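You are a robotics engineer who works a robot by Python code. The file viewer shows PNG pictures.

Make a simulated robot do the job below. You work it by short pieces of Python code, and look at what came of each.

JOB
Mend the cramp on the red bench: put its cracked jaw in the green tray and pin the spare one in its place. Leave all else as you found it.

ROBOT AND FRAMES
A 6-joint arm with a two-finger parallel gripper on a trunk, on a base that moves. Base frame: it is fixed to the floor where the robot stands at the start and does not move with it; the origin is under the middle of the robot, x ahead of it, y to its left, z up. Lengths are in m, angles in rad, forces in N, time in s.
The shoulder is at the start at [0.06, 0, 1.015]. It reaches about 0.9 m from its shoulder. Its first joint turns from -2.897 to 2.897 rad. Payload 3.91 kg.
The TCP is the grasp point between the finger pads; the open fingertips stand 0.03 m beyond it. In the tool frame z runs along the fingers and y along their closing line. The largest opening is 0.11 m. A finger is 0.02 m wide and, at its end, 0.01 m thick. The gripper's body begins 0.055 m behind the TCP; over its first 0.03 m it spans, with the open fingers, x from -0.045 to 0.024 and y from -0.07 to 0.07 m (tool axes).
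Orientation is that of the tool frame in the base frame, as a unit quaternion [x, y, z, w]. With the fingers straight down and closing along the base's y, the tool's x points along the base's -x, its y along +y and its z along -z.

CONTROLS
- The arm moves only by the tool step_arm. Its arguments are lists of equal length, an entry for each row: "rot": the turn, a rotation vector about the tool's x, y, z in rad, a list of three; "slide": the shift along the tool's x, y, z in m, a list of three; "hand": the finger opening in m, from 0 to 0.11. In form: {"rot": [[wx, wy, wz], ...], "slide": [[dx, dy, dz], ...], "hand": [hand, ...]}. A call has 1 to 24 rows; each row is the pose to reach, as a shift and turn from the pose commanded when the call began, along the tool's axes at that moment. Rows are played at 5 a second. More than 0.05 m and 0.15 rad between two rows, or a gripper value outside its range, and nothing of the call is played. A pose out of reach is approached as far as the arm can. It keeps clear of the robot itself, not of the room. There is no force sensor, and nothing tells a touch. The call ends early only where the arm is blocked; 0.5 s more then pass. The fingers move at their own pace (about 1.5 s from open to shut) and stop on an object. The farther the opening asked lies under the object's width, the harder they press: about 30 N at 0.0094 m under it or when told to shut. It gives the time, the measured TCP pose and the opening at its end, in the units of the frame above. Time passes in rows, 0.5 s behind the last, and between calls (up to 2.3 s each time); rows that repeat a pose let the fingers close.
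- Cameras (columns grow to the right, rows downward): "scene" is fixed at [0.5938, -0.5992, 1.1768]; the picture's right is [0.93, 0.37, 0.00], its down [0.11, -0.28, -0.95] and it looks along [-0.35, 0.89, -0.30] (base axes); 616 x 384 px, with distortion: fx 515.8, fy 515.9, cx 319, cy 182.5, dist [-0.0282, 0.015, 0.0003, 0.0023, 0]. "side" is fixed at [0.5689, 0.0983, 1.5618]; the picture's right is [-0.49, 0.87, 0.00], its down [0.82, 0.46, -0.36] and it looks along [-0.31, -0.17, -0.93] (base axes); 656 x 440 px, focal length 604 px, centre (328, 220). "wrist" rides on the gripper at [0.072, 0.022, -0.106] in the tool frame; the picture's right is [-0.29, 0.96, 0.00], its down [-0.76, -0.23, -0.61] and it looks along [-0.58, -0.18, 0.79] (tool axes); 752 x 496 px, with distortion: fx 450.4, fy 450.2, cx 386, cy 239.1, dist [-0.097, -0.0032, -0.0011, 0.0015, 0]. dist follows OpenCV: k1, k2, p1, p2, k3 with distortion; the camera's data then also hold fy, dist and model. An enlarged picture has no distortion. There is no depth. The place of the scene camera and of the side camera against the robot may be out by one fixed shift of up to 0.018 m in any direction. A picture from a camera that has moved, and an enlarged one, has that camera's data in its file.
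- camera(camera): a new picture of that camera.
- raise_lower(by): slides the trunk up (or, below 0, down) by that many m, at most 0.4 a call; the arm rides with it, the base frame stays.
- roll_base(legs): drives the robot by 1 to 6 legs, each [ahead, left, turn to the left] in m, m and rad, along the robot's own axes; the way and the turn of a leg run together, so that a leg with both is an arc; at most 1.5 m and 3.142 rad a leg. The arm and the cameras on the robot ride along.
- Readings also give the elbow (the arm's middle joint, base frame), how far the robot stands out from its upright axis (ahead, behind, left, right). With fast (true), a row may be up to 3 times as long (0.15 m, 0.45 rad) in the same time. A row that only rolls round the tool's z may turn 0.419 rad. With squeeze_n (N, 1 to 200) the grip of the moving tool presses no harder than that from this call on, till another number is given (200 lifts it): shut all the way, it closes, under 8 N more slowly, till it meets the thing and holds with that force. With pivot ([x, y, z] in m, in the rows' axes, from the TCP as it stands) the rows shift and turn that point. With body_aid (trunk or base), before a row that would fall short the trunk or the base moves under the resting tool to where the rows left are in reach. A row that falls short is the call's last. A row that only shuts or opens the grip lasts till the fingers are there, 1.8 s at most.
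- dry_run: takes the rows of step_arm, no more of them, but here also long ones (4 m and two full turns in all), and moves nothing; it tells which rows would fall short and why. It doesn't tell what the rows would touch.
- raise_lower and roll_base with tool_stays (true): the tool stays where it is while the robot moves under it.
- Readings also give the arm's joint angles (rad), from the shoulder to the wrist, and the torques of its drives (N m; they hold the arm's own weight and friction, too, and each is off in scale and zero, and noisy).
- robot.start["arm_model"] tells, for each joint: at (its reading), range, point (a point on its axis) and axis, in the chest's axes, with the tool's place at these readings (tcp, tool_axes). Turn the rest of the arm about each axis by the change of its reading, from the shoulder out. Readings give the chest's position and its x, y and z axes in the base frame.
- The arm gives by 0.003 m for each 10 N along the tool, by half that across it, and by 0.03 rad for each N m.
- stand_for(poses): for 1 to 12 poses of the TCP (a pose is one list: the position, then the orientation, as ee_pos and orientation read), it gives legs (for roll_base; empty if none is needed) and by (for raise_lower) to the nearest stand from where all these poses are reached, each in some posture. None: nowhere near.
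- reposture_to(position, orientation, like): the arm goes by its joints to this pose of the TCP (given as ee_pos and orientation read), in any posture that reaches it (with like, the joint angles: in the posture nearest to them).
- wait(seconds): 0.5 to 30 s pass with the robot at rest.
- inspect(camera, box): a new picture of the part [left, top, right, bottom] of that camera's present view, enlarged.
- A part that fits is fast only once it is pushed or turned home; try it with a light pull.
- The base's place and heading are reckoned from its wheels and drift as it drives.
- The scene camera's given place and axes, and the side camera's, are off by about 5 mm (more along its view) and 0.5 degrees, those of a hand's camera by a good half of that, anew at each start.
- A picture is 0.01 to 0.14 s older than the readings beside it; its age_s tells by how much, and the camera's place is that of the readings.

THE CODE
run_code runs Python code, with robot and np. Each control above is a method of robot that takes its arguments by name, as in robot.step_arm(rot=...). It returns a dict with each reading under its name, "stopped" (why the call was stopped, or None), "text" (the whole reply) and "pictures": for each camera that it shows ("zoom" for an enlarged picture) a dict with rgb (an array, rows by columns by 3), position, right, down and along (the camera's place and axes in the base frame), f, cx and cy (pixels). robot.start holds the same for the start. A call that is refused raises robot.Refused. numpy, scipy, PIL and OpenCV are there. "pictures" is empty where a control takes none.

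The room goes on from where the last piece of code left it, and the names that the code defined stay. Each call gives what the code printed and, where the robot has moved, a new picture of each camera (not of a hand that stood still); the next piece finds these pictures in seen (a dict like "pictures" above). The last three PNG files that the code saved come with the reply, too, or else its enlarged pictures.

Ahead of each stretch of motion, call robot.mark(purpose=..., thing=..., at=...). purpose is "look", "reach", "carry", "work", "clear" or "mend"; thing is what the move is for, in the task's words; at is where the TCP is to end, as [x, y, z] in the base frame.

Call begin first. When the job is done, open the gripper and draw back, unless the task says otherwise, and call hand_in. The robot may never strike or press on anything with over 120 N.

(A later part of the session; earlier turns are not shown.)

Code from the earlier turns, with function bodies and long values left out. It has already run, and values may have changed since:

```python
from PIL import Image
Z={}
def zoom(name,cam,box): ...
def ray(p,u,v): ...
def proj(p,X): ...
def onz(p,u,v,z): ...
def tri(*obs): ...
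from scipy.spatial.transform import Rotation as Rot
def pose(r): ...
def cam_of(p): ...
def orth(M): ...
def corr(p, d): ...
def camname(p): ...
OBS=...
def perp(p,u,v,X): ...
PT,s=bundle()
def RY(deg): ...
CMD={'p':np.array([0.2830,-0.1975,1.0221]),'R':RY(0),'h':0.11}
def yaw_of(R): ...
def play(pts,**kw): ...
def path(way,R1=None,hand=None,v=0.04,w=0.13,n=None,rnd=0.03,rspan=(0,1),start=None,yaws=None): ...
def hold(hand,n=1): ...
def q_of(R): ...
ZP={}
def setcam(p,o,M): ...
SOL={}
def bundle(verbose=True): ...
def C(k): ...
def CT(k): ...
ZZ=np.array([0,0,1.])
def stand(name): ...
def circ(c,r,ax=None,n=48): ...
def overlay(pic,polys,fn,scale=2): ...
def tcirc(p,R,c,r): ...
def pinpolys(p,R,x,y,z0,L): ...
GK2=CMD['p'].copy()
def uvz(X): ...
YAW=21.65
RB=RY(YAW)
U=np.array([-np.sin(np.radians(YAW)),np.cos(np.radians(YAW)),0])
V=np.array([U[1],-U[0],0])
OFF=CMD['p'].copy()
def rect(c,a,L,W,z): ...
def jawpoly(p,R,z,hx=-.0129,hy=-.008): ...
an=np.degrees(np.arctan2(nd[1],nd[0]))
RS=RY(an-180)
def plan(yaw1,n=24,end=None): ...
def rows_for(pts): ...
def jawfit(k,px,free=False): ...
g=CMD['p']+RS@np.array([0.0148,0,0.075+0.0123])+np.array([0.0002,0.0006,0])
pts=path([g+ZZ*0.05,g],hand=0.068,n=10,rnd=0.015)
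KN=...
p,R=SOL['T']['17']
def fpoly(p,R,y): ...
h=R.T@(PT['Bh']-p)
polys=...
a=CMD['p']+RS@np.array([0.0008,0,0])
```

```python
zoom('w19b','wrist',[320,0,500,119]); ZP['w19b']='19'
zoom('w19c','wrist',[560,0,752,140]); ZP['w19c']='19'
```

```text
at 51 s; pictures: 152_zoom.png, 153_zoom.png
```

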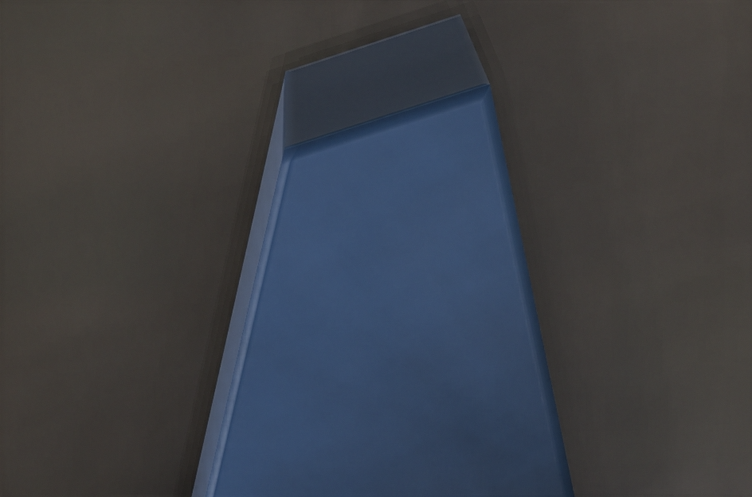

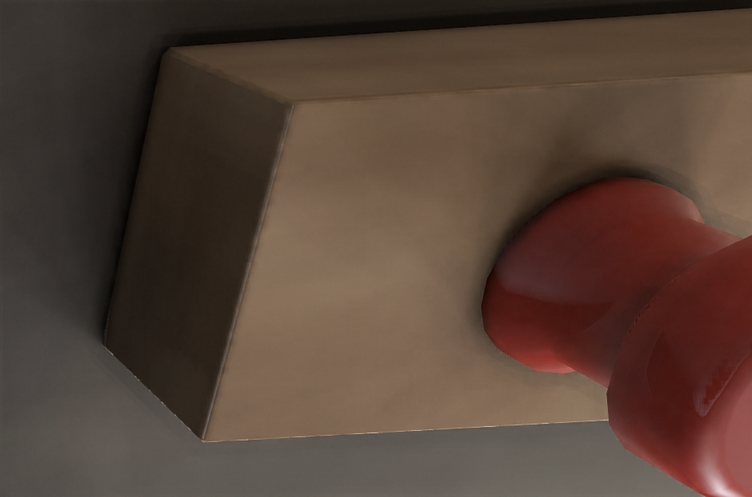

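```python
OBS['kc3'].append(('w19c',292,104)); OBS['kc4'].append(('w19c',204,441)); OBS['kb4'].append(('w19c',104,344))
OBS['Lh']=[('w19a',345,406),('c19a',194.5,144.5)]; OBS['L3']=[('w19a',212,327),('c19a',236,114)]; OBS['Ln1']=[('w19b',487,90),('c19a',515,165)]; OBS['Ln1b']=[('w19b',459,15),('c19a',506,245)]; OBS['Ln2']=[('w19b',286,152),('c19a',488,146)]
KN+=[('w19a',181,194,'19',[.01,-.0254,.03],.0003),('w19a',484,112,'19',[.01,.0254,.03],.0003),('c19a',314,256,'19',[-.01,.0254,.03],.0005)]
bundle(False)
p,R=SOL['T']['19']
for k in ('Lh','L3','Ln1','Ln2','Ln1b'): print(k,R.T@(PT[k]-p)*1e3)
print('B2',R.T@(onz(C('w19a'),511,259,PT['Lh'][2])-p)*1e3)
```

```text
cost 173.5106979712844 mount [ 0.0746  0.0202 -0.107 ] [ 0.0003 -0.0047 -0.0041]
[('j1', 'c2', array([-0.7, -0.3])), ('j1', 'w6a', array([0.1, 0.7])), ('j2', 'c2', array([ 0.5, -0. ])), ('j3', 's2', array([ 0.4, -0.5])), ('kc3', 'c4', array([ 0.6, -0.2])), ('kb4', 'c4a', array([0. , 0.6])), ([-0.01, 0.0555, 0.03], 'wr', array([0. , 0.6])), ([-0.01, 0.0555, 0.03], 'sf', array([-0. ,  0.7])), ([0.01, 0.0092, 0.03], 'c4a', array([-0.9,  0.4])), ([-0.01, -0.0346, 0.03], 'w10a', array([-0.5, -0.4])), ([0.01, 0.0252, 0.03], 'w12a', array([ 0.7, -0. ])), ([-0.01, -0.0343, 0.03], 'c14a', array([0.3, 0.4])), ([0.01, -0.0343, 0.03], 'c14a', array([-0.5,  0.2])), ([-0.01, -0.0345, 0.03], 'w17a', array([-0.5, -0.3])), ([0.01, -0.0254, 0.03], 'w19a', array([-0.4,  0.1])), ([0.01, 0.0254, 0.03], 'w19a', array([0.6, 0. ])), ([-0.01, 0.0254, 0.03], 'c19a', array([-0.1,  1.7]))]
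 stand 0 [ 0.2832 -0.1972  1.0219] d [ 0.504  -0.4793 -0.7525  0.0702  0.0387 -0.1939]
 stand 1 [ 0.5352 -0.0947  0.9946] d [ 0.0672  0.7276 -0.4846  0.2558  1.305  -0.4705]
 stand 2 [ 0.5645 -0.0858  0.8881] d [0.2427 1.0987 0.2474 1.5158 0.2305 1.5655]
 stand 3 [ 0.5641 -0.0858  0.9323] d [ 0.6001 -0.3082 -0.2703  0.7166 -1.1996  1.6412]
 stand 4 [0.6564 0.0989 0.878 ] d [-0.24   -0.4655  0.0699  0.3754 -0.5058  0.4135]
 stand 6 [0.5183 0.0334 0.8953] d [ 0.6745 -0.2576  1.5171  1.8206 -0.8683  1.5721]
 stand 7 [0.5179 0.033  0.9395] d [-0.2517 -1.4396 -0.0782 -1.1223 -0.8354 -1.001 ]
 stand 8 [0.6358 0.1555 0.886 ] d [-1.1367  0.3625  0.6588  0.0195 -1.6324  1.5432]
 stand 10 [0.5028 0.0349 0.8815] d [-0.7024 -0.5843  0.7137  0.2117  0.2224  0.3648]
 stand 11 [0.5027 0.035  0.8811] d [ 0.3893 -0.166  -0.653  -0.2686  0.4327  0.2292]
 stand 12 [ 0.5741 -0.1428  0.8808] d [-0.493  -1.4397 -0.3506 -0.4045  0.2378  1.5319]
 stand 13 [ 0.641 -0.2    0.84 ] d [-0.3568  0.19   -0.2776  0.0515 -0.506   0.7124]
 stand 14 [0.5528 0.2204 0.8727] d [-0.1434 -0.0142 -0.5641  0.4983  1.7457 -0.6764]
 stand 15 [0.5532 0.2192 0.8335] d [ 0.2653 -0.67    0.6661  0.6748  1.0126  0.4471]
 stand 16 [0.5537 0.2202 0.9084] d [ 0.4279 -0.0343 -0.1645  0.579   0.9158 -0.0162]
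 stand 17 [0.5649 0.2295 0.8212] d [0.3974 0.1664 1.9909 0.9588 0.214  0.9252]
 stand 19 [0.5665 0.2301 0.8299] d [-0.0696  0.2357 -1.2076  0.9129  0.729   0.146 ]
Lh [-28.4955  -8.3188  12.0235]
L3 [ -6.0695 -24.5593  12.4834]
Ln1 [49.2426 25.0278 11.8845]
Ln2 [49.4682 12.2651 11.9107]
Ln1b [49.552  25.1968 35.8398]
B2 [-6.5847 24.6557 11.9218]
at 51 s; pictures: none, as the robot has not moved
```

```python
hs=np.array([PT[k] for k in ('h1','h2','h3','h4','h5','h6')]); m=hs.mean(0); d=np.linalg.svd(hs-m)[2][0]; d*=np.sign(d[1]); print('bar dir',d,np.degrees(np.arctan2(d[1],d[0]))-90)
H4=m+d*((PT['h4']-m)@d); print(H4,[uvz(x) for x in hs])
HT=np.array([-.0285,-.0082,.0120])
def tcp_for(u,R=RB,dv=0,dz=0): return H4+U*u+V*dv+ZZ*(0.008+dz)-R@HT
PRE=tcp_for(-0.193); print(PRE)
p0_=CMD['p'].copy()
lift=path([np.array([p0_[0]-0.002,p0_[1]-0.004,0.912])],n=8)
r=play(lift)
s_=CMD['p'].copy()
pts=path([s_+[0,-0.06,0.008],PRE-U*0.012+ZZ*0.05,PRE-U*0.012+ZZ*0.022],n=24,rnd=0.03)
tot=np.radians(YAW-(an-180)); wts=np.r_[0.35,0.7,np.ones(20),0.7,0.35]; cum=np.cumsum(wts)/wts.sum()
pts=[(p,Rot.from_rotvec([0,0,tot*c]).as_matrix()@RS,h) for (p,R,h),c in zip(pts,cum)]
print([(round(uvz(p)[0]),round(uvz(p)[1]),round(p[2],3)) for p,_,_ in pts])
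d_=robot.dry_run(**rows_for(pts)); print(d_['text'])
zoom('w20a','wrist',[230,80,590,318])
```

```text
bar dir [-0.3689  0.9295 -0.0015] 21.64713317405287
[0.5179 0.033  0.8492] [array([-127.4766,    0.0236,    0.1259]), array([-89.594 ,  -0.0347,   0.1555]), array([-44.8399,  -0.1724,   0.1814]), array([-0.    ,  0.2345, -0.0021]), array([44.911 ,  0.0197, -0.1711]), array([89.6706, -0.077 , -0.0983])]
[ 0.5596 -0.1493  0.8692]
t 52.5 stopped None pos [0.5646 0.2257 0.9133] err mm [-0.0367 -0.5362  1.3   ] rot err [-0.0006  0.0019  0.0005] open 0.0499
   q [-0.419, 0.853, 0.0, 1.119, 0.003, 1.171, 2.948] tau [-0.1, -22.82, 0.46, -7.8, -0.03, -0.02, 0.08] trunk [-0.455, 0.135]
[(160, 114, np.float64(0.912)), (155, 112, np.float64(0.913)), (145, 108, np.float64(0.915)), (132, 102, np.float64(0.916)), (114, 96, np.float64(0.918)), (94, 88, np.float64(0.92)), (74, 80, np.float64(0.92)), (54, 71, np.float64(0.92)), (33, 63, np.float64(0.92)), (13, 55, np.float64(0.92)), (-7, 47, np.float64(0.92)), (-27, 39, np.float64(0.92)), (-47, 31, np.float64(0.92)), (-68, 23, np.float64(0.92)), (-88, 15, np.float64(0.919)), (-108, 7, np.float64(0.919)), (-128, -1, np.float64(0.919)), (-149, -9, np.float64(0.919)), (-169, -17, np.float64(0.919)), (-186, -24, np.float64(0.917)), (-196, -28, np.float64(0.909)), (-197, -29, np.float64(0.899)), (-197, -29, np.float64(0.893)), (-197, -29, np.float64(0.891))]
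every row is in reach
at 53 s; pictures: scene, wrist, side, 156_zoom.png
```

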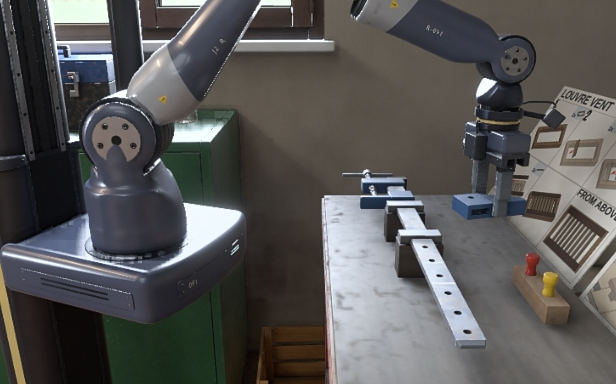

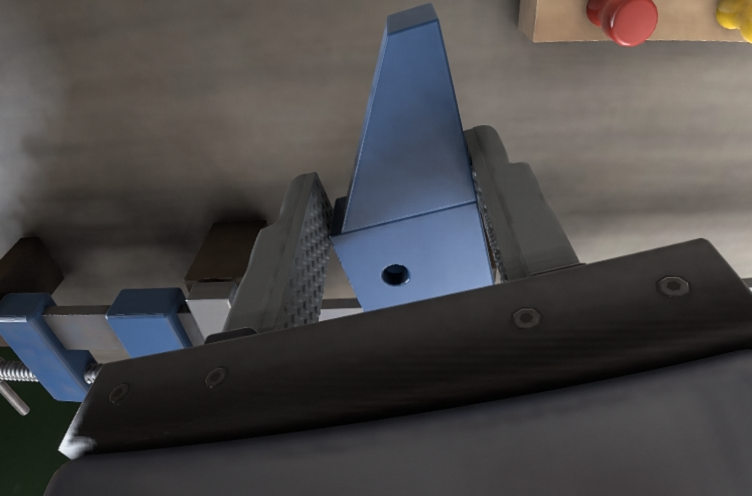

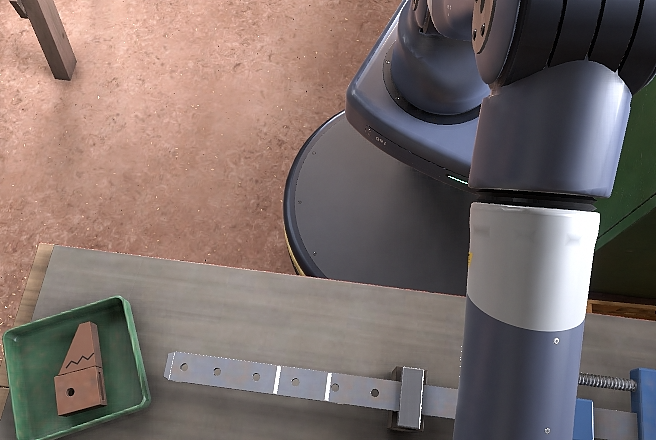

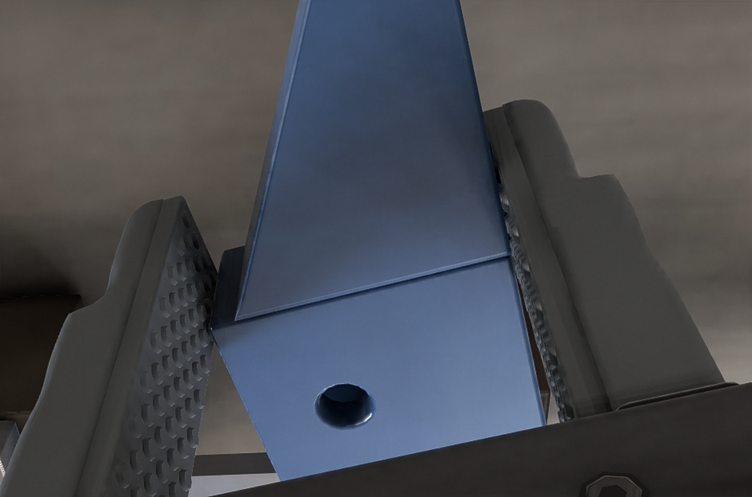

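```python
r=play(pts)
r=play(path([PRE-U*0.010+ZZ*0.002,PRE],RB,n=5,rnd=0.006))
stand('21')
zoom('w21a','wrist',[300,120,700,384]); ZP['w21a']='21'
zoom('c21a','scene',[385,300,515,384])
zoom('s21','side',[100,290,240,400])
```

```text
t 58.4 stopped None pos [ 0.5646 -0.1592  0.8921] err mm [0.5394 1.2773 0.9148] rot err [0.     0.     0.0005] open 0.0499
   q [0.309, 0.824, 0.0, 1.246, 0.0, 1.07, -0.686] tau [-0.02, -22.7, 0.5, -7.15, -0.02, -0.11, 0.08] trunk [-0.455, 0.135]
t 59.7 stopped None pos [ 0.5593 -0.1505  0.8694] err mm [-0.3333 -1.1762  0.2148] rot err [0.     0.     0.0005] open 0.0499
   q [0.291, 0.845, 0.0, 1.288, 0.0, 1.005, -0.67] tau [0.06, -22.61, 0.49, -6.9, 0.02, 0.03, 0.07] trunk [-0.455, 0.135]
21 ee [0.5593, -0.1505, 0.8694] from cam [ 0.5598 -0.1501  0.868 ] cmd [ 0.5596 -0.1493  0.8692] 0.0499
at 60 s; pictures: scene, wrist, side, 161_zoom.png, 162_zoom.png, 163_zoom.png
```

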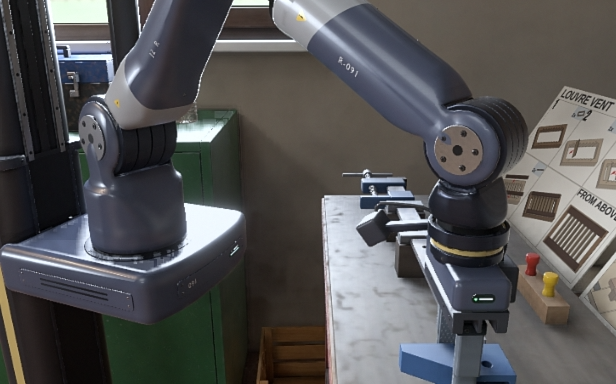

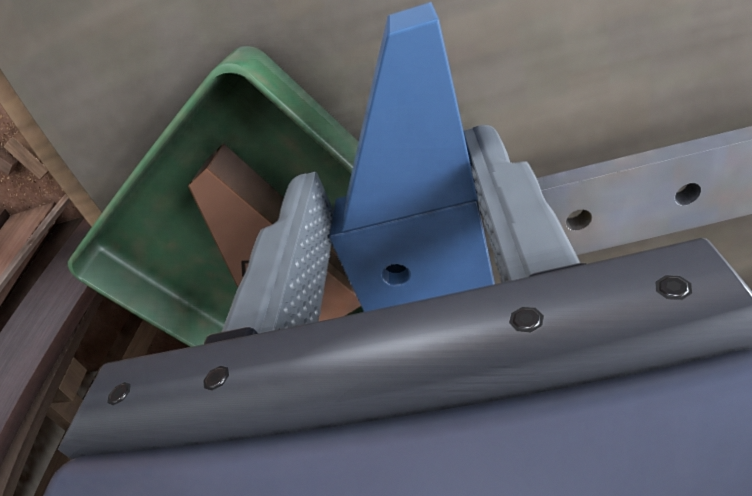

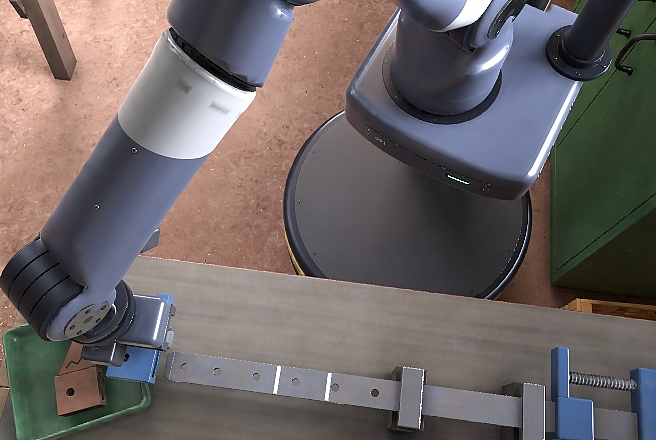

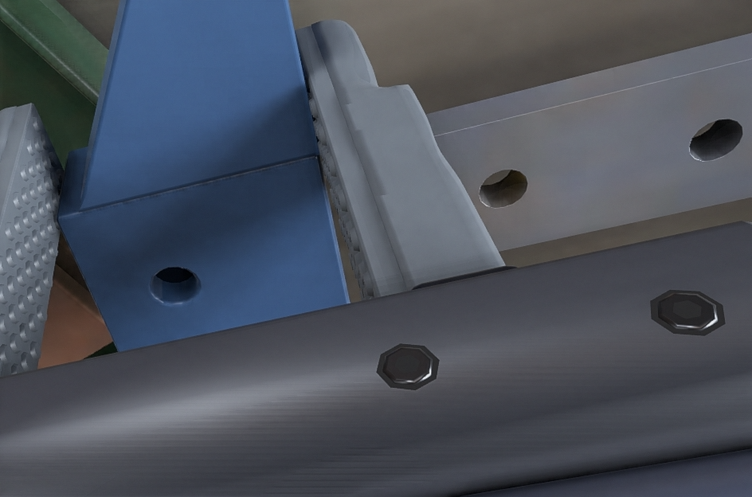

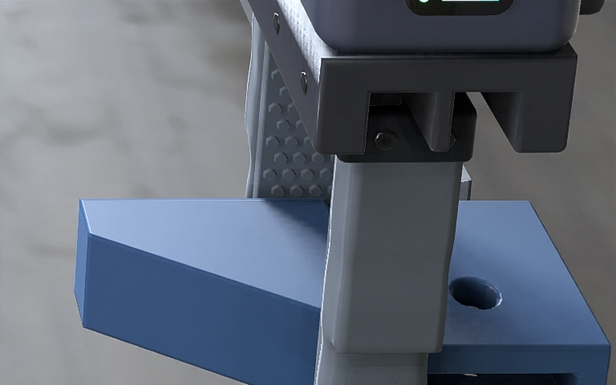

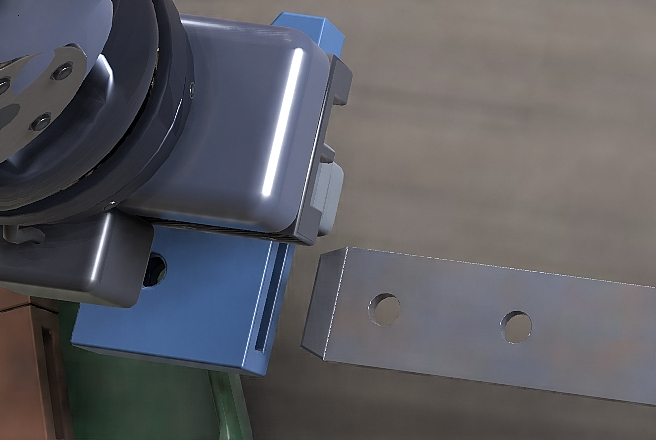

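```python
zoom('w21b','wrist',[320,0,500,119]); ZP['w21b']='21'
OBS['h1']+=[('w21a',503,188.5)]; OBS['h2']+=[('w21a',716,140)]
OBS['Mh']=[('w21a',175.5,285.5),('c21a',475,293)]
OBS['M1']=[('s21',241,369),('c21a',528,200)]; OBS['M4']=[('s21',72,345),('c21a',610,345)]
OBS['Mn1']=[('s21',325,17),('c21a',80,199),('w21b',487,90)]; OBS['Mn2']=[('s21',283,12),('c21a',90,233),('w21b',286,152)]
OBS['Kn1']=[('s12',330,26),('c12a',83,210)]; OBS['Kn2']=[('s12',287,20),('c12a',92,244)]
bundle(False)
p,R=SOL['T']['21']
for k in ('Mh','M1','M4','Mn1','Mn2','Kn1','Kn2','h1','h2','bcn','bcf'): print(k,uvz(PT[k]),R.T@(PT[k]-p)*1e3)
print(Rot.from_matrix(RB.T@R).as_rotvec())
```

```text
cost 180.4533200070132 mount [ 0.0746  0.0202 -0.1069] [ 0.0002 -0.005  -0.0041]
[('j1', 'c2', array([-0.8, -0.3])), ('j1', 'w6a', array([0.1, 0.7])), ('j3', 's2', array([ 0.4, -0.5])), ('j4', 's2', array([ 0.2, -0.5])), ('kc3', 'c4', array([ 0.6, -0.2])), ('kb4', 'c4a', array([0. , 0.6])), ('h1', 'c3a', array([-0.5,  0.2])), ([-0.01, 0.0555, 0.03], 'wr', array([0. , 0.6])), ([-0.01, 0.0555, 0.03], 'sf', array([-0.1,  0.7])), ([0.01, 0.0092, 0.03], 'c4a', array([-0.9,  0.5])), ([-0.01, -0.0346, 0.03], 'w10a', array([-0.5, -0.4])), ([0.01, 0.0252, 0.03], 'w12a', array([ 0.7, -0. ])), ([-0.01, -0.0343, 0.03], 'c14a', array([0.3, 0.4])), ([0.01, -0.0343, 0.03], 'c14a', array([-0.5,  0.2])), ([-0.01, -0.0345, 0.03], 'w17a', array([-0.5, -0.3])), ([0.01, -0.0254, 0.03], 'w19a', array([-0.4,  0.1])), ([0.01, 0.0254, 0.03], 'w19a', array([0.6, 0. ])), ([-0.01, 0.0254, 0.03], 'c19a', array([-0.1,  1.7]))]
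 stand 0 [ 0.2831 -0.1972  1.022 ] d [ 0.4128 -0.5167 -0.6743  0.0818  0.0789 -0.1558]
 stand 1 [ 0.5351 -0.0947  0.9946] d [ 0.016   0.7003 -0.4644  0.3307  1.3825 -0.5067]
 stand 2 [ 0.5645 -0.0858  0.8882] d [0.1978 1.0609 0.2576 1.5263 0.2528 1.5765]
 stand 3 [ 0.5641 -0.0858  0.9323] d [ 0.5726 -0.3353 -0.2687  0.6966 -1.1708  1.6294]
 stand 4 [0.6564 0.0989 0.8779] d [-0.2463 -0.4887  0.0413  0.4137 -0.4865  0.3192]
 stand 6 [0.5182 0.0334 0.8953] d [ 0.6396 -0.2983  1.5286  1.9758 -0.9108  1.59  ]
 stand 7 [0.5179 0.0329 0.9395] d [-0.2915 -1.4737 -0.0613 -0.9746 -0.7948 -1.0569]
 stand 8 [0.6358 0.1554 0.8859] d [-1.135   0.3442  0.6464  0.0102 -1.6338  1.4991]
 stand 10 [0.5028 0.0349 0.8815] d [-0.7251 -0.6184  0.7069  0.2242  0.2466  0.3676]
 stand 11 [0.5027 0.035  0.8811] d [ 0.3893 -0.166  -0.653  -0.2686  0.4327  0.2292]
 stand 12 [ 0.5741 -0.1429  0.8808] d [-0.5094 -1.4667 -0.3551 -0.4134  0.2446  1.5359]
 stand 13 [ 0.641 -0.2    0.84 ] d [-0.3568  0.19   -0.2776  0.0515 -0.506   0.7124]
 stand 14 [0.5528 0.2204 0.8728] d [-0.12   -0.0318 -0.5462  0.4788  1.7466 -0.682 ]
 stand 15 [0.5532 0.2192 0.8335] d [ 0.277  -0.685   0.6692  0.6621  1.0119  0.4499]
 stand 16 [0.5537 0.2202 0.9084] d [ 0.448  -0.0415 -0.1709  0.5684  0.8857 -0.0173]
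 stand 17 [0.5649 0.2295 0.8212] d [0.4079 0.1694 1.9828 0.9615 0.2101 0.9269]
 stand 19 [0.5666 0.2301 0.8299] d [-0.0379  0.2411 -1.2124  0.911   0.73    0.1227]
 stand 21 [ 0.5597 -0.1498  0.8689] d [ 0.4084  0.7166 -0.4826 -0.712  -1.2824  1.4669]
Mh [-193.1839   -0.4058    8.1504] [-28.168   -7.9699  11.6171]
M1 [-161.4345   22.0552    8.6157] [-50.6903  23.7359  11.1366]
M4 [-209.7421   21.9517    8.2479] [-50.4937 -24.5711  11.5591]
Mn1 [-160.3749  -78.2047    9.1618] [49.5669 24.987  10.4961]
Mn2 [-172.9521  -78.2472    9.2252] [49.6335 12.4098 10.4469]
Kn1 [-159.3406  -76.8979    5.4313] [48.2616 26.023  14.2266]
Kn2 [-172.1035  -76.9865    5.7954] [48.3743 13.2599 13.8769]
h1 [-127.5      -0.0077    0.1528] [-28.6847  57.7221  19.5405]
h2 [-89.6109  -0.0805   0.1801] [-28.6845  95.6113  19.4701]
bcn [-141.4897  -15.6478   -0.0664] [-13.0176  43.7627  19.761 ]
bcf [-141.4516   15.6633    0.0708] [-44.3288  43.7406  19.6529]
[ 0.0011 -0.0009 -0.0019]
at 60 s; pictures: 165_zoom.png
```

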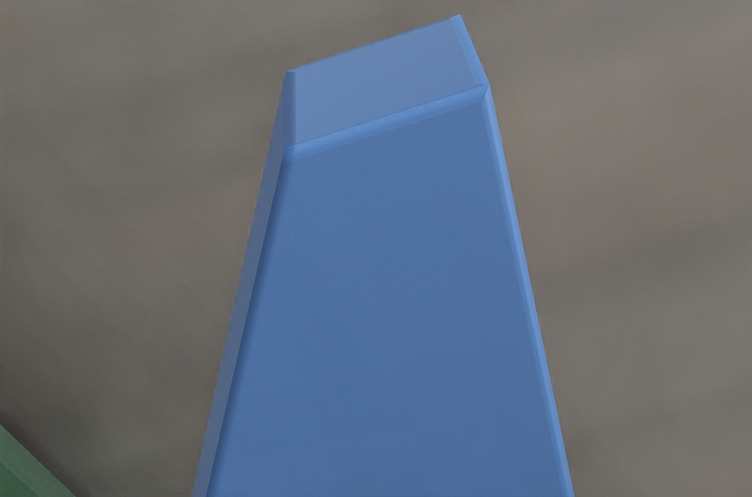

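```python
RB2=RY(YAW+0.35)
DV,DZ=0.0003,-0.0001
t1=tcp_for(-0.186,RB2,DV,DZ); t2=tcp_for(-0.145,RB2,DV,DZ)
robot.mark(purpose='work',thing='spare jaw',at=tcp_for(0,RB2,DV,DZ).tolist())
r=play(path([t1,t2],RB2,n=9,rnd=0.003,rspan=(0,0.15)))
stand('22')
zoom('w22a','wrist',[300,120,700,384]); ZP['w22a']='22'
zoom('c22a','scene',[385,300,515,384])
zoom('s22','side',[130,290,270,400])
```

```text
t 61.8 stopped None pos [ 0.5425 -0.1054  0.8683] err mm [ 0.2785 -0.6204 -0.7852] rot err [-0.0023  0.0016  0.0026] open 0.0499
   q [0.213, 0.784, 0.0, 1.407, -0.002, 0.951, -0.599] tau [-0.41, -22.0, 0.49, -6.46, 0.2, -0.04, 0.01] trunk [-0.455, 0.135]
22 ee [0.5425, -0.1054, 0.8683] from cam [ 0.5414 -0.1031  0.869 ] cmd [ 0.5422 -0.1048  0.8691] 0.0499
at 62 s; pictures: scene, wrist, side, 168_zoom.png, 169_zoom.png, 170_zoom.png
```

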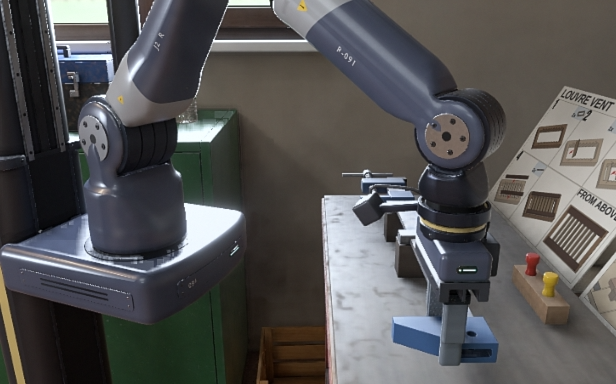

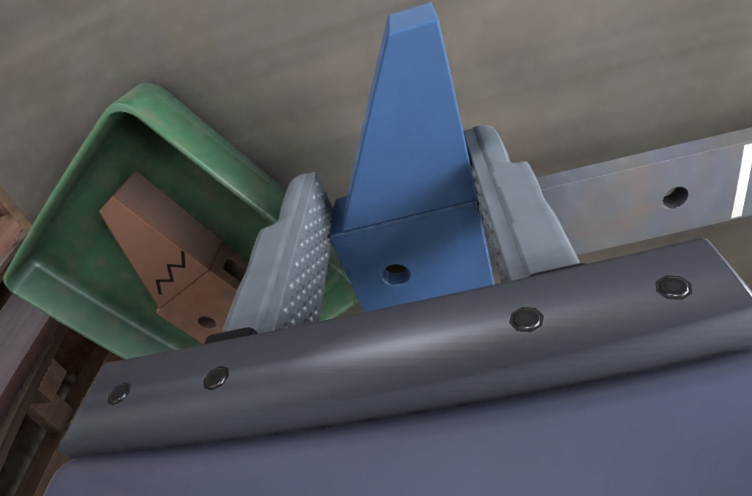

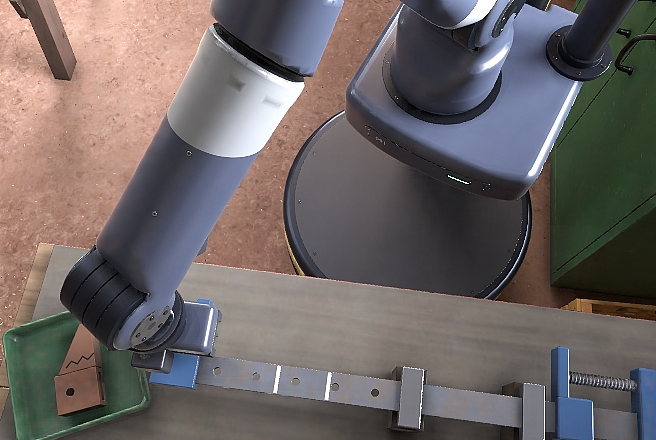

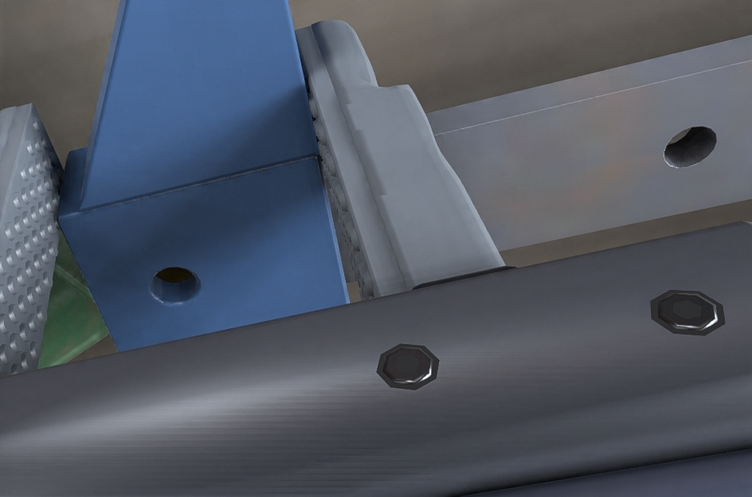

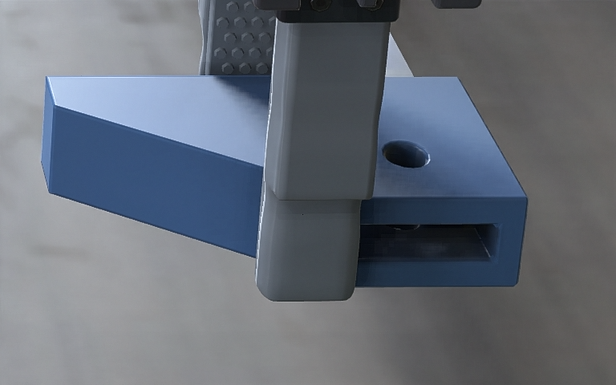

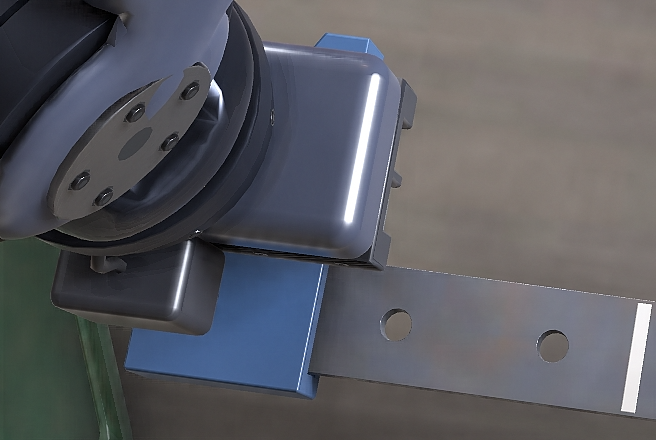

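```python
t3=tcp_for(0.0,RB2,DV,DZ)
r=play(path([t3],RB2,n=16))
stand('23')
zoom('w23a','wrist',[200,130,700,360]); ZP['w23a']='23'
zoom('w23b','wrist',[335,232,460,314]); ZP['w23b']='23'
zoom('c23a','scene',[375,235,478,299])
```

```text
t 65.4 stopped None pos [0.4886 0.0295 0.8695] err mm [-0.1258 -0.4914  0.4148] rot err [-0.0043  0.0012  0.0026] open 0.0499
   q [-0.072, 0.658, 0.0, 1.646, -0.003, 0.84, -0.312] tau [-0.24, -19.19, 0.49, -6.06, 0.1, -0.06, 0.05] trunk [-0.455, 0.135]
23 ee [0.4886, 0.0295, 0.8695] from cam [0.4867 0.031  0.8686] cmd [0.4887 0.03   0.8691] 0.0499
at 65 s; pictures: scene, wrist, side, 174_zoom.png, 175_zoom.png, 176_zoom.png
```

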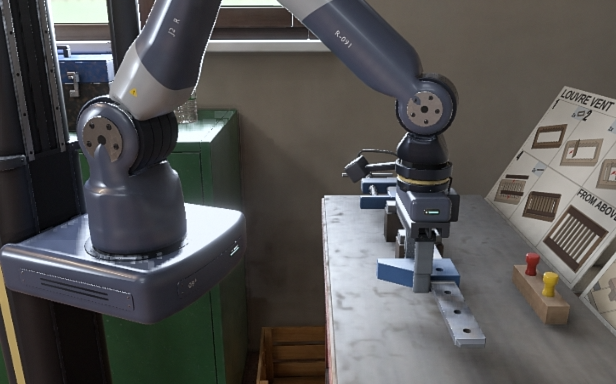

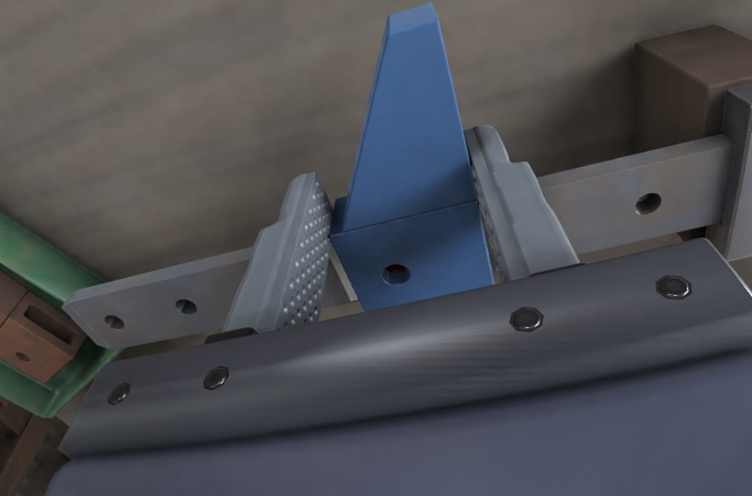

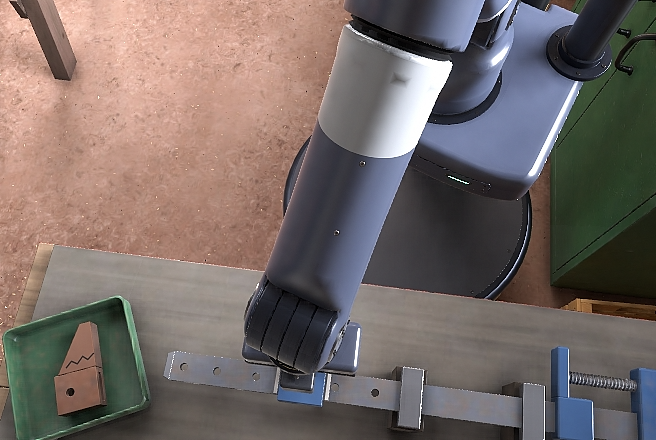

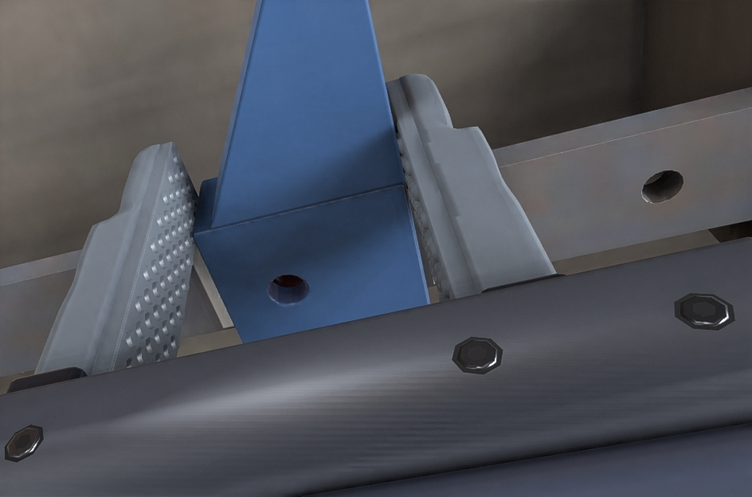

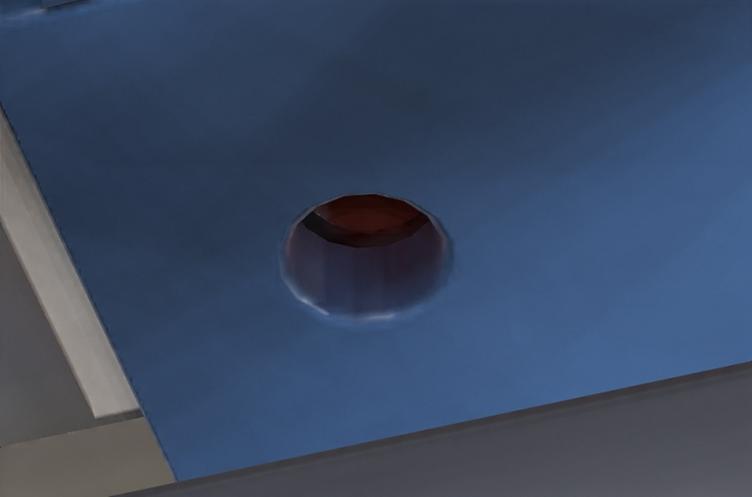

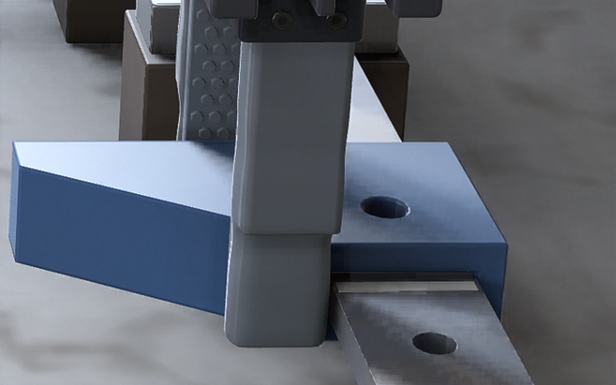

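```python
zoom('s23','side',[255,355,360,425])
OBS['h6']+=[('w23a',662,187)]; OBS['Nh']=[('w23b',367,259),('c23a',385.5,207)]
zoom('w23c','wrist',[50,260,250,392]); ZP['w23c']='23'
im=Z['w23b']['rgb'][160:350,250:490].astype(float); im=np.clip((im/255)**0.55*330,0,255).astype(np.uint8)
Image.fromarray(im).resize((1200,950),Image.LANCZOS).save('h.png')
Image.fromarray(Z['s23']['rgb']).save('s.png'); Image.fromarray(Z['w23c']['rgb']).save('w.png')
```

```text
at 65 s; pictures: h.png, s.png, w.png
```

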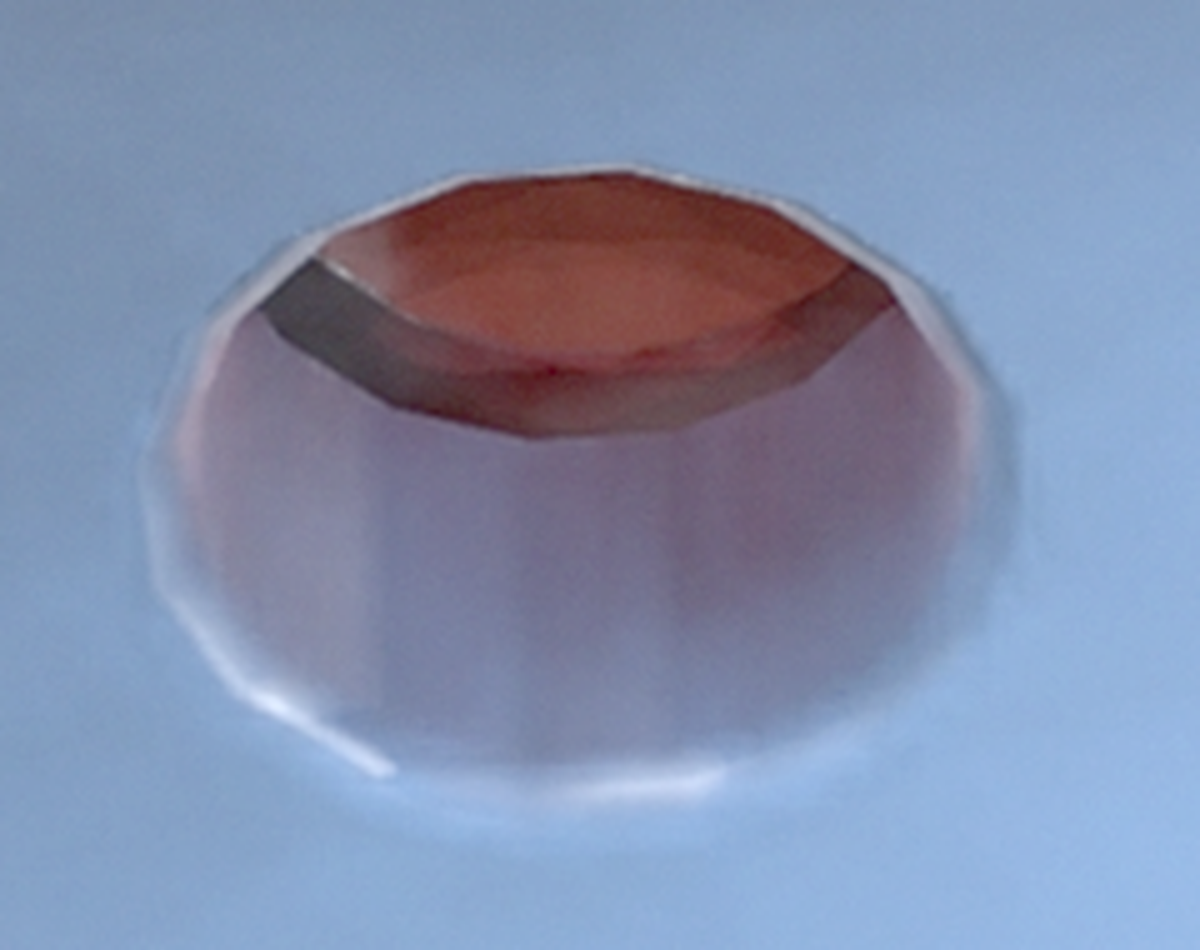

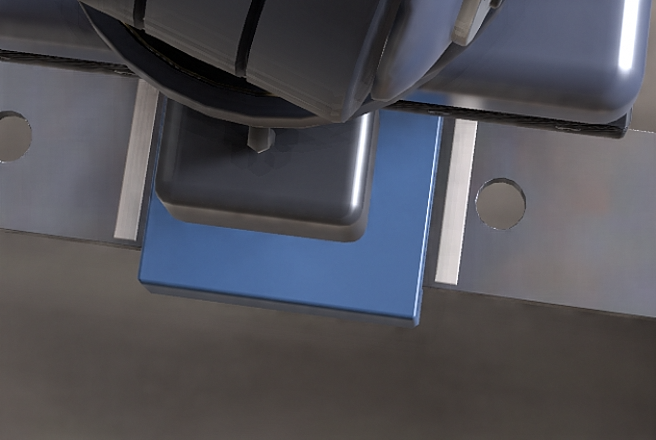

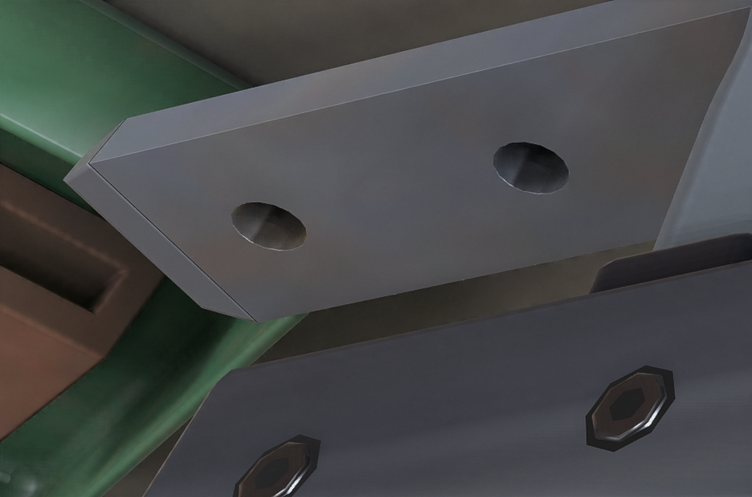

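```python
OBS['h1'].append(('w23c',268.5,226)); OBS['h2'].append(('w23c',530.5,167.5)); OBS['bcn'].append(('w23c',88,164)); OBS['bcf'].append(('w23c',257,323))
bundle(False)
print('Nh',uvz(PT['Nh']),'h4',uvz(PT['h4']),'jh',uvz(PT['jh']))
zt=PT['Nh'][2]
print('spare far corners',uvz(onz(C('s23'),139,280,zt)),uvz(onz(C('s23'),417,318,zt)))
print('cracked far corners',uvz(onz(C('s2'),161,377,zt)),uvz(onz(C('s2'),347,401,zt)))
print('marks',uvz(onz(C('s23'),135,239,H4[2])),uvz(onz(C('s23'),436,281,H4[2])))
```

```text
cost 195.55159719940923 mount [ 0.0745  0.0202 -0.107 ] [ 0.0008 -0.0047 -0.0039]
[('j1', 'c2', array([-0.8, -0.3])), ('j1', 'w6a', array([0.1, 0.7])), ('j3', 's2', array([ 0.4, -0.5])), ('j4', 's2', array([ 0.2, -0.5])), ('kc3', 'c4', array([ 0.6, -0.2])), ('kb4', 'c4a', array([0. , 0.6])), ('h1', 'c3a', array([-0.5,  0.2])), ('Nh', 'c23a', array([ 0.5, -0.4])), ([-0.01, 0.0555, 0.03], 'wr', array([0. , 0.6])), ([-0.01, 0.0555, 0.03], 'sf', array([-0.1,  0.6])), ([0.01, 0.0092, 0.03], 'c4a', array([-0.9,  0.4])), ([0.01, 0.0205, 0.03], 'c6a', array([0.2, 0.4])), ([-0.01, -0.0346, 0.03], 'w10a', array([-0.5, -0.4])), ([0.01, 0.0252, 0.03], 'w12a', array([ 0.7, -0. ])), ([-0.01, -0.0343, 0.03], 'c14a', array([0.3, 0.4])), ([0.01, -0.0343, 0.03], 'c14a', array([-0.5,  0.2])), ([-0.01, -0.0345, 0.03], 'w17a', array([-0.5, -0.3])), ([0.01, -0.0254, 0.03], 'w19a', array([-0.4,  0.1])), ([0.01, 0.0254, 0.03], 'w19a', array([0.6, 0. ])), ([-0.01, 0.0254, 0.03], 'c19a', array([-0.1,  1.7]))]
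 stand 0 [ 0.2831 -0.1972  1.0221] d [ 0.3999 -0.5143 -0.6486  0.095   0.0797 -0.1497]
 stand 1 [ 0.5351 -0.0947  0.9947] d [ 0.0272  0.6772 -0.3863  0.0822  1.1626 -0.2831]
 stand 2 [ 0.5645 -0.0859  0.8882] d [0.1724 1.0299 0.3273 1.4497 0.2488 1.7341]
 stand 3 [ 0.5641 -0.0859  0.9324] d [ 0.595  -0.3701 -0.2252  0.6501 -1.2259  1.7004]
 stand 4 [0.6563 0.0989 0.878 ] d [-0.2867 -0.5051  0.0655  0.3389 -0.4779  0.4057]
 stand 6 [0.5182 0.0334 0.8955] d [ 0.5692 -0.3087  1.6854  1.3976 -1.0536  1.7353]
 stand 7 [0.5179 0.0329 0.9396] d [-0.2914 -1.4846 -0.0493 -1.0533 -0.867  -0.9088]
 stand 8 [0.6357 0.1554 0.886 ] d [-1.1683  0.3403  0.6551  0.0047 -1.6042  1.5328]
 stand 10 [0.5027 0.0349 0.8817] d [-0.8335 -0.6364  0.8966 -0.2357  0.0796  0.6613]
 stand 11 [0.5027 0.035  0.8811] d [ 0.3893 -0.166  -0.653  -0.2686  0.4327  0.2292]
 stand 12 [ 0.5741 -0.1428  0.8808] d [-0.506  -1.438  -0.3513 -0.3989  0.243   1.5349]
 stand 13 [ 0.641 -0.2    0.84 ] d [-0.3568  0.19   -0.2776  0.0515 -0.506   0.7124]
 stand 14 [0.5527 0.2204 0.8727] d [-0.1654 -0.0005 -0.563   0.5039  1.7773 -0.6906]
 stand 15 [0.5532 0.2192 0.8335] d [ 0.2659 -0.6523  0.6789  0.685   1.0214  0.4424]
 stand 16 [0.5537 0.2202 0.9084] d [ 0.4016 -0.0315 -0.1571  0.5817  0.9538 -0.0211]
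 stand 17 [0.5649 0.2295 0.8212] d [0.4044 0.166  1.9916 0.9594 0.2143 0.9282]
 stand 19 [0.5665 0.2302 0.8299] d [-0.061   0.2507 -1.2171  0.926   0.7624  0.1087]
 stand 21 [ 0.5597 -0.1498  0.869 ] d [ 0.3713  0.7129 -0.436  -0.693  -1.3074  1.4756]
 stand 22 [ 0.5421 -0.1047  0.8687] d [-0.376   0.6574  0.386   0.0777 -1.1887  0.7392]
 stand 23 [0.4887 0.03   0.8686] d [ 0.0774  0.5071 -0.9159  1.6421 -0.6654 -0.7766]
Nh [ 0.2962 -0.5975  8.6384] h4 [-0.0319  0.1204  0.0455] jh [ 0.235  -0.3606  7.942 ]
spare far corners [-16.6571  21.838    8.6384] [32.7265 21.8563  8.6384]
cracked far corners [-16.1586  22.1462   8.6384] [33.0438 21.8097  8.6384]
marks [-19.2268  14.432    0.    ] [35.1207 14.6211  0.    ]
at 65 s; pictures: none, as the robot has not moved
```

```python
a=CMD['p']+U*0.0003-ZZ*0.0003
robot.mark(purpose='clear',thing='spare jaw',at=(a+ZZ*0.05).tolist())
r=play([(a,RB2,0.0),(a,RB2,0.066),(a,RB2,0.066),(a,RB2,0.066)])
g=PT['k2']+ZZ*0.0385; print(g,GK2)
robot.mark(purpose='reach',thing='red jaw pin',at=g.tolist())
pts=path([a+ZZ*0.06,g+ZZ*0.07,g],RB,v=0.03,rnd=0.025,rspan=(0.2,0.7))
pts=[(p,R,0.066 if i<4 else 0.04) for i,(p,R,h) in enumerate(pts)]
print([np.round(p,3).tolist() for p,_,_ in pts])
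r=play(pts)
stand('24')
zoom('w24a','wrist',[300,100,520,245]); ZP['w24a']='24'
zoom('c24a','scene',[480,245,583,309])
zoom('c24b','scene',[375,235,478,299])
```

```text
t 67.4 stopped None pos [0.4882 0.0292 0.8682] err mm [-0.4151 -1.0702 -0.5852] rot err [-0.0047  0.0032  0.0026] open 0.0659
   q [-0.07, 0.66, 0.0, 1.646, -0.005, 0.838, -0.314] tau [0.39, -15.45, 0.44, -4.57, 0.05, -0.11, 0.0] trunk [-0.455, 0.135]
[0.636  0.1551 0.8522] [0.6357 0.1553 0.8532]
[[0.489, 0.03, 0.873], [0.489, 0.03, 0.887], [0.489, 0.031, 0.91], [0.503, 0.042, 0.928], [0.524, 0.06, 0.927], [0.546, 0.078, 0.926], [0.567, 0.096, 0.925], [0.588, 0.114, 0.924], [0.609, 0.132, 0.923], [0.63, 0.15, 0.918], [0.636, 0.155, 0.892], [0.636, 0.155, 0.87], [0.636, 0.155, 0.857], [0.636, 0.155, 0.852]]
t 70.6 stopped None pos [0.6362 0.1542 0.8524] err mm [ 0.1916 -0.8886  0.2256] rot err [ 0.0039  0.0008 -0.0015] open 0.04
   q [-0.26, 1.049, 0.0, 0.942, 0.005, 1.148, -0.119] tau [-0.32, -22.59, 0.47, -5.86, 0.01, -0.14, 0.08] trunk [-0.455, 0.135]
24 ee [0.6362, 0.1542, 0.8524] from cam [0.6351 0.1541 0.8526] cmd [0.636  0.1551 0.8522] 0.04
at 71 s; pictures: scene, wrist, side, 183_zoom.png, 184_zoom.png, 185_zoom.png
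```

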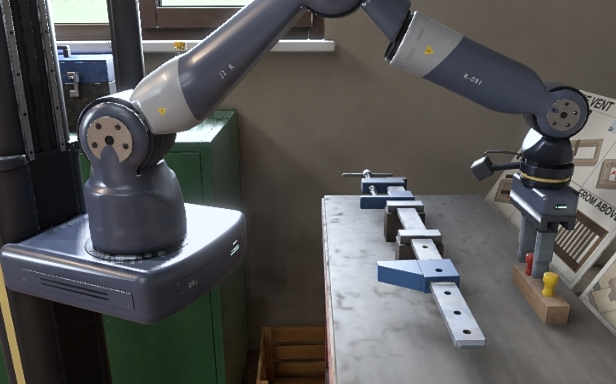

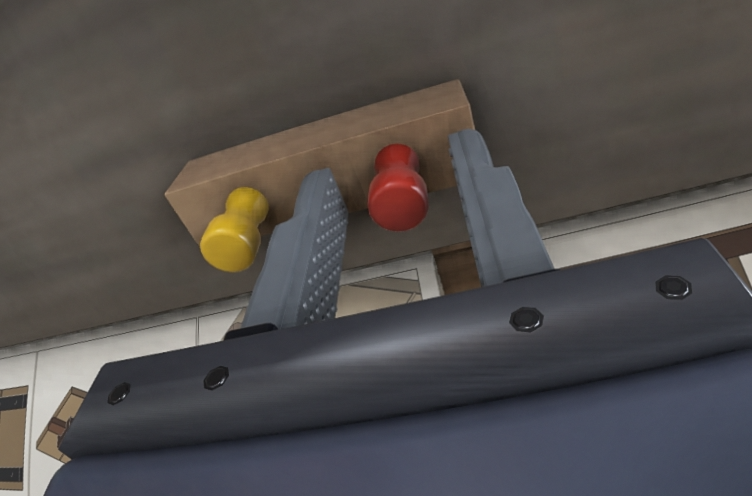

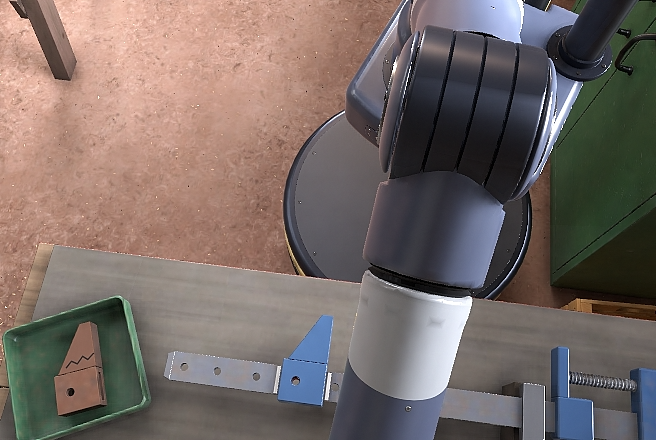

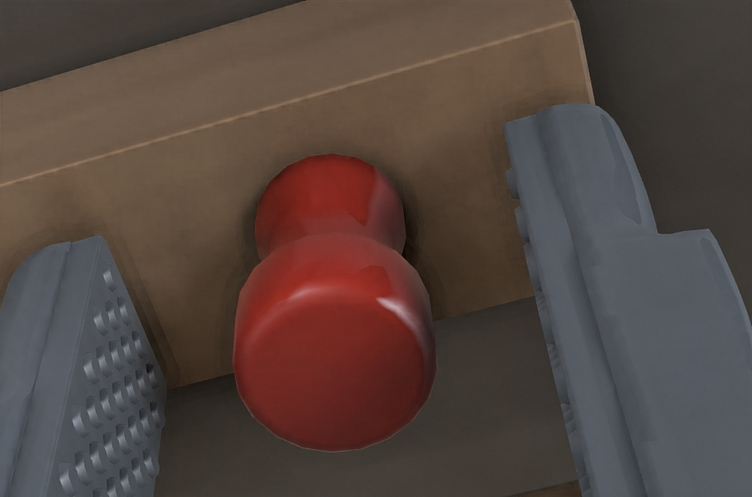

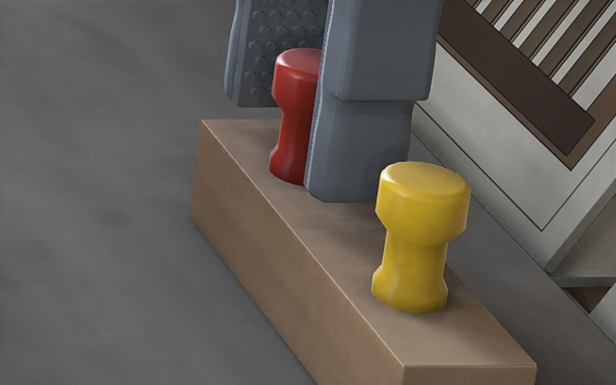

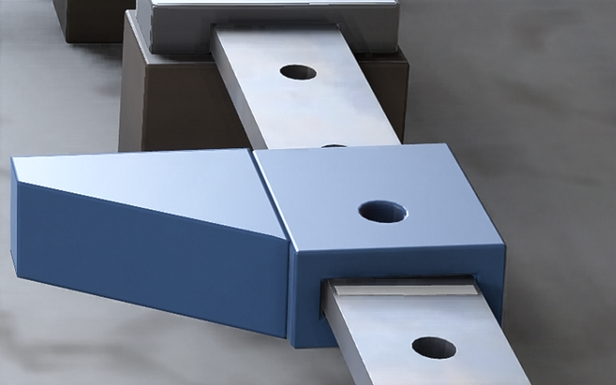

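```python
zoom('s24','side',[255,345,360,415])
a=CMD['p']+U*0.0008
r=play([(a,RB,0.04)]+[(a,RB,0.0)]*3)
JH=PT['jh'].copy()
robot.mark(purpose='carry',thing='red jaw pin',at=(JH+ZZ*0.0385).tolist())
hov=JH+ZZ*(0.0625+0.010)-V*0.0002
r=play(path([a+ZZ*0.034],v=0.01))
pts=path([a+ZZ*0.085,hov+ZZ*0.015,hov],v=0.03,rnd=0.02)
print([np.round(p,3).tolist() for p,_,_ in pts])
r=play(pts)
stand('25')
zoom('w25a','wrist',[300,60,520,205]); ZP['w25a']='25'
zoom('c25a','scene',[390,225,493,289])
```

```text
t 71.9 stopped None pos [0.6363 0.1556 0.8524] err mm [ 0.5867 -0.2321  0.2256] rot err [ 0.0039  0.0008 -0.0015] open 0.0173
   q [-0.262, 1.049, 0.0, 0.941, 0.003, 1.15, -0.117] tau [0.22, -22.7, 0.51, -6.12, 0.01, -0.04, 0.03] trunk [-0.455, 0.135]
t 73.2 stopped None pos [0.6359 0.1549 0.8869] err mm [ 0.1867 -0.9321  0.7256] rot err [ 0.0039  0.0008 -0.0015] open 0.0173
   q [-0.262, 1.002, 0.0, 0.923, 0.003, 1.215, -0.117] tau [0.12, -22.52, 0.47, -6.74, 0.09, 0.03, 0.03] trunk [-0.455, 0.135]
[[0.636, 0.156, 0.893], [0.636, 0.156, 0.913], [0.628, 0.148, 0.936], [0.608, 0.127, 0.939], [0.588, 0.106, 0.94], [0.568, 0.085, 0.941], [0.548, 0.065, 0.943], [0.528, 0.044, 0.944], [0.517, 0.033, 0.936], [0.517, 0.033, 0.93]]
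t 75.7 stopped None pos [0.5163 0.0313 0.9282] err mm [-1.0357 -1.6657 -1.4271] rot err [ 0.0039  0.0008 -0.0015] open 0.0173
   q [-0.066, 0.607, 0.0, 1.496, 0.003, 1.038, -0.312] tau [-0.15, -15.96, 0.48, -5.64, -0.07, -0.14, 0.08] trunk [-0.455, 0.135]
25 ee [0.5163, 0.0313, 0.9282] from cam [0.5163 0.0333 0.9292] cmd [0.5173 0.033  0.9296] 0.0173
at 76 s; pictures: scene, wrist, side, 187_zoom.png, 192_zoom.png, 193_zoom.png
```

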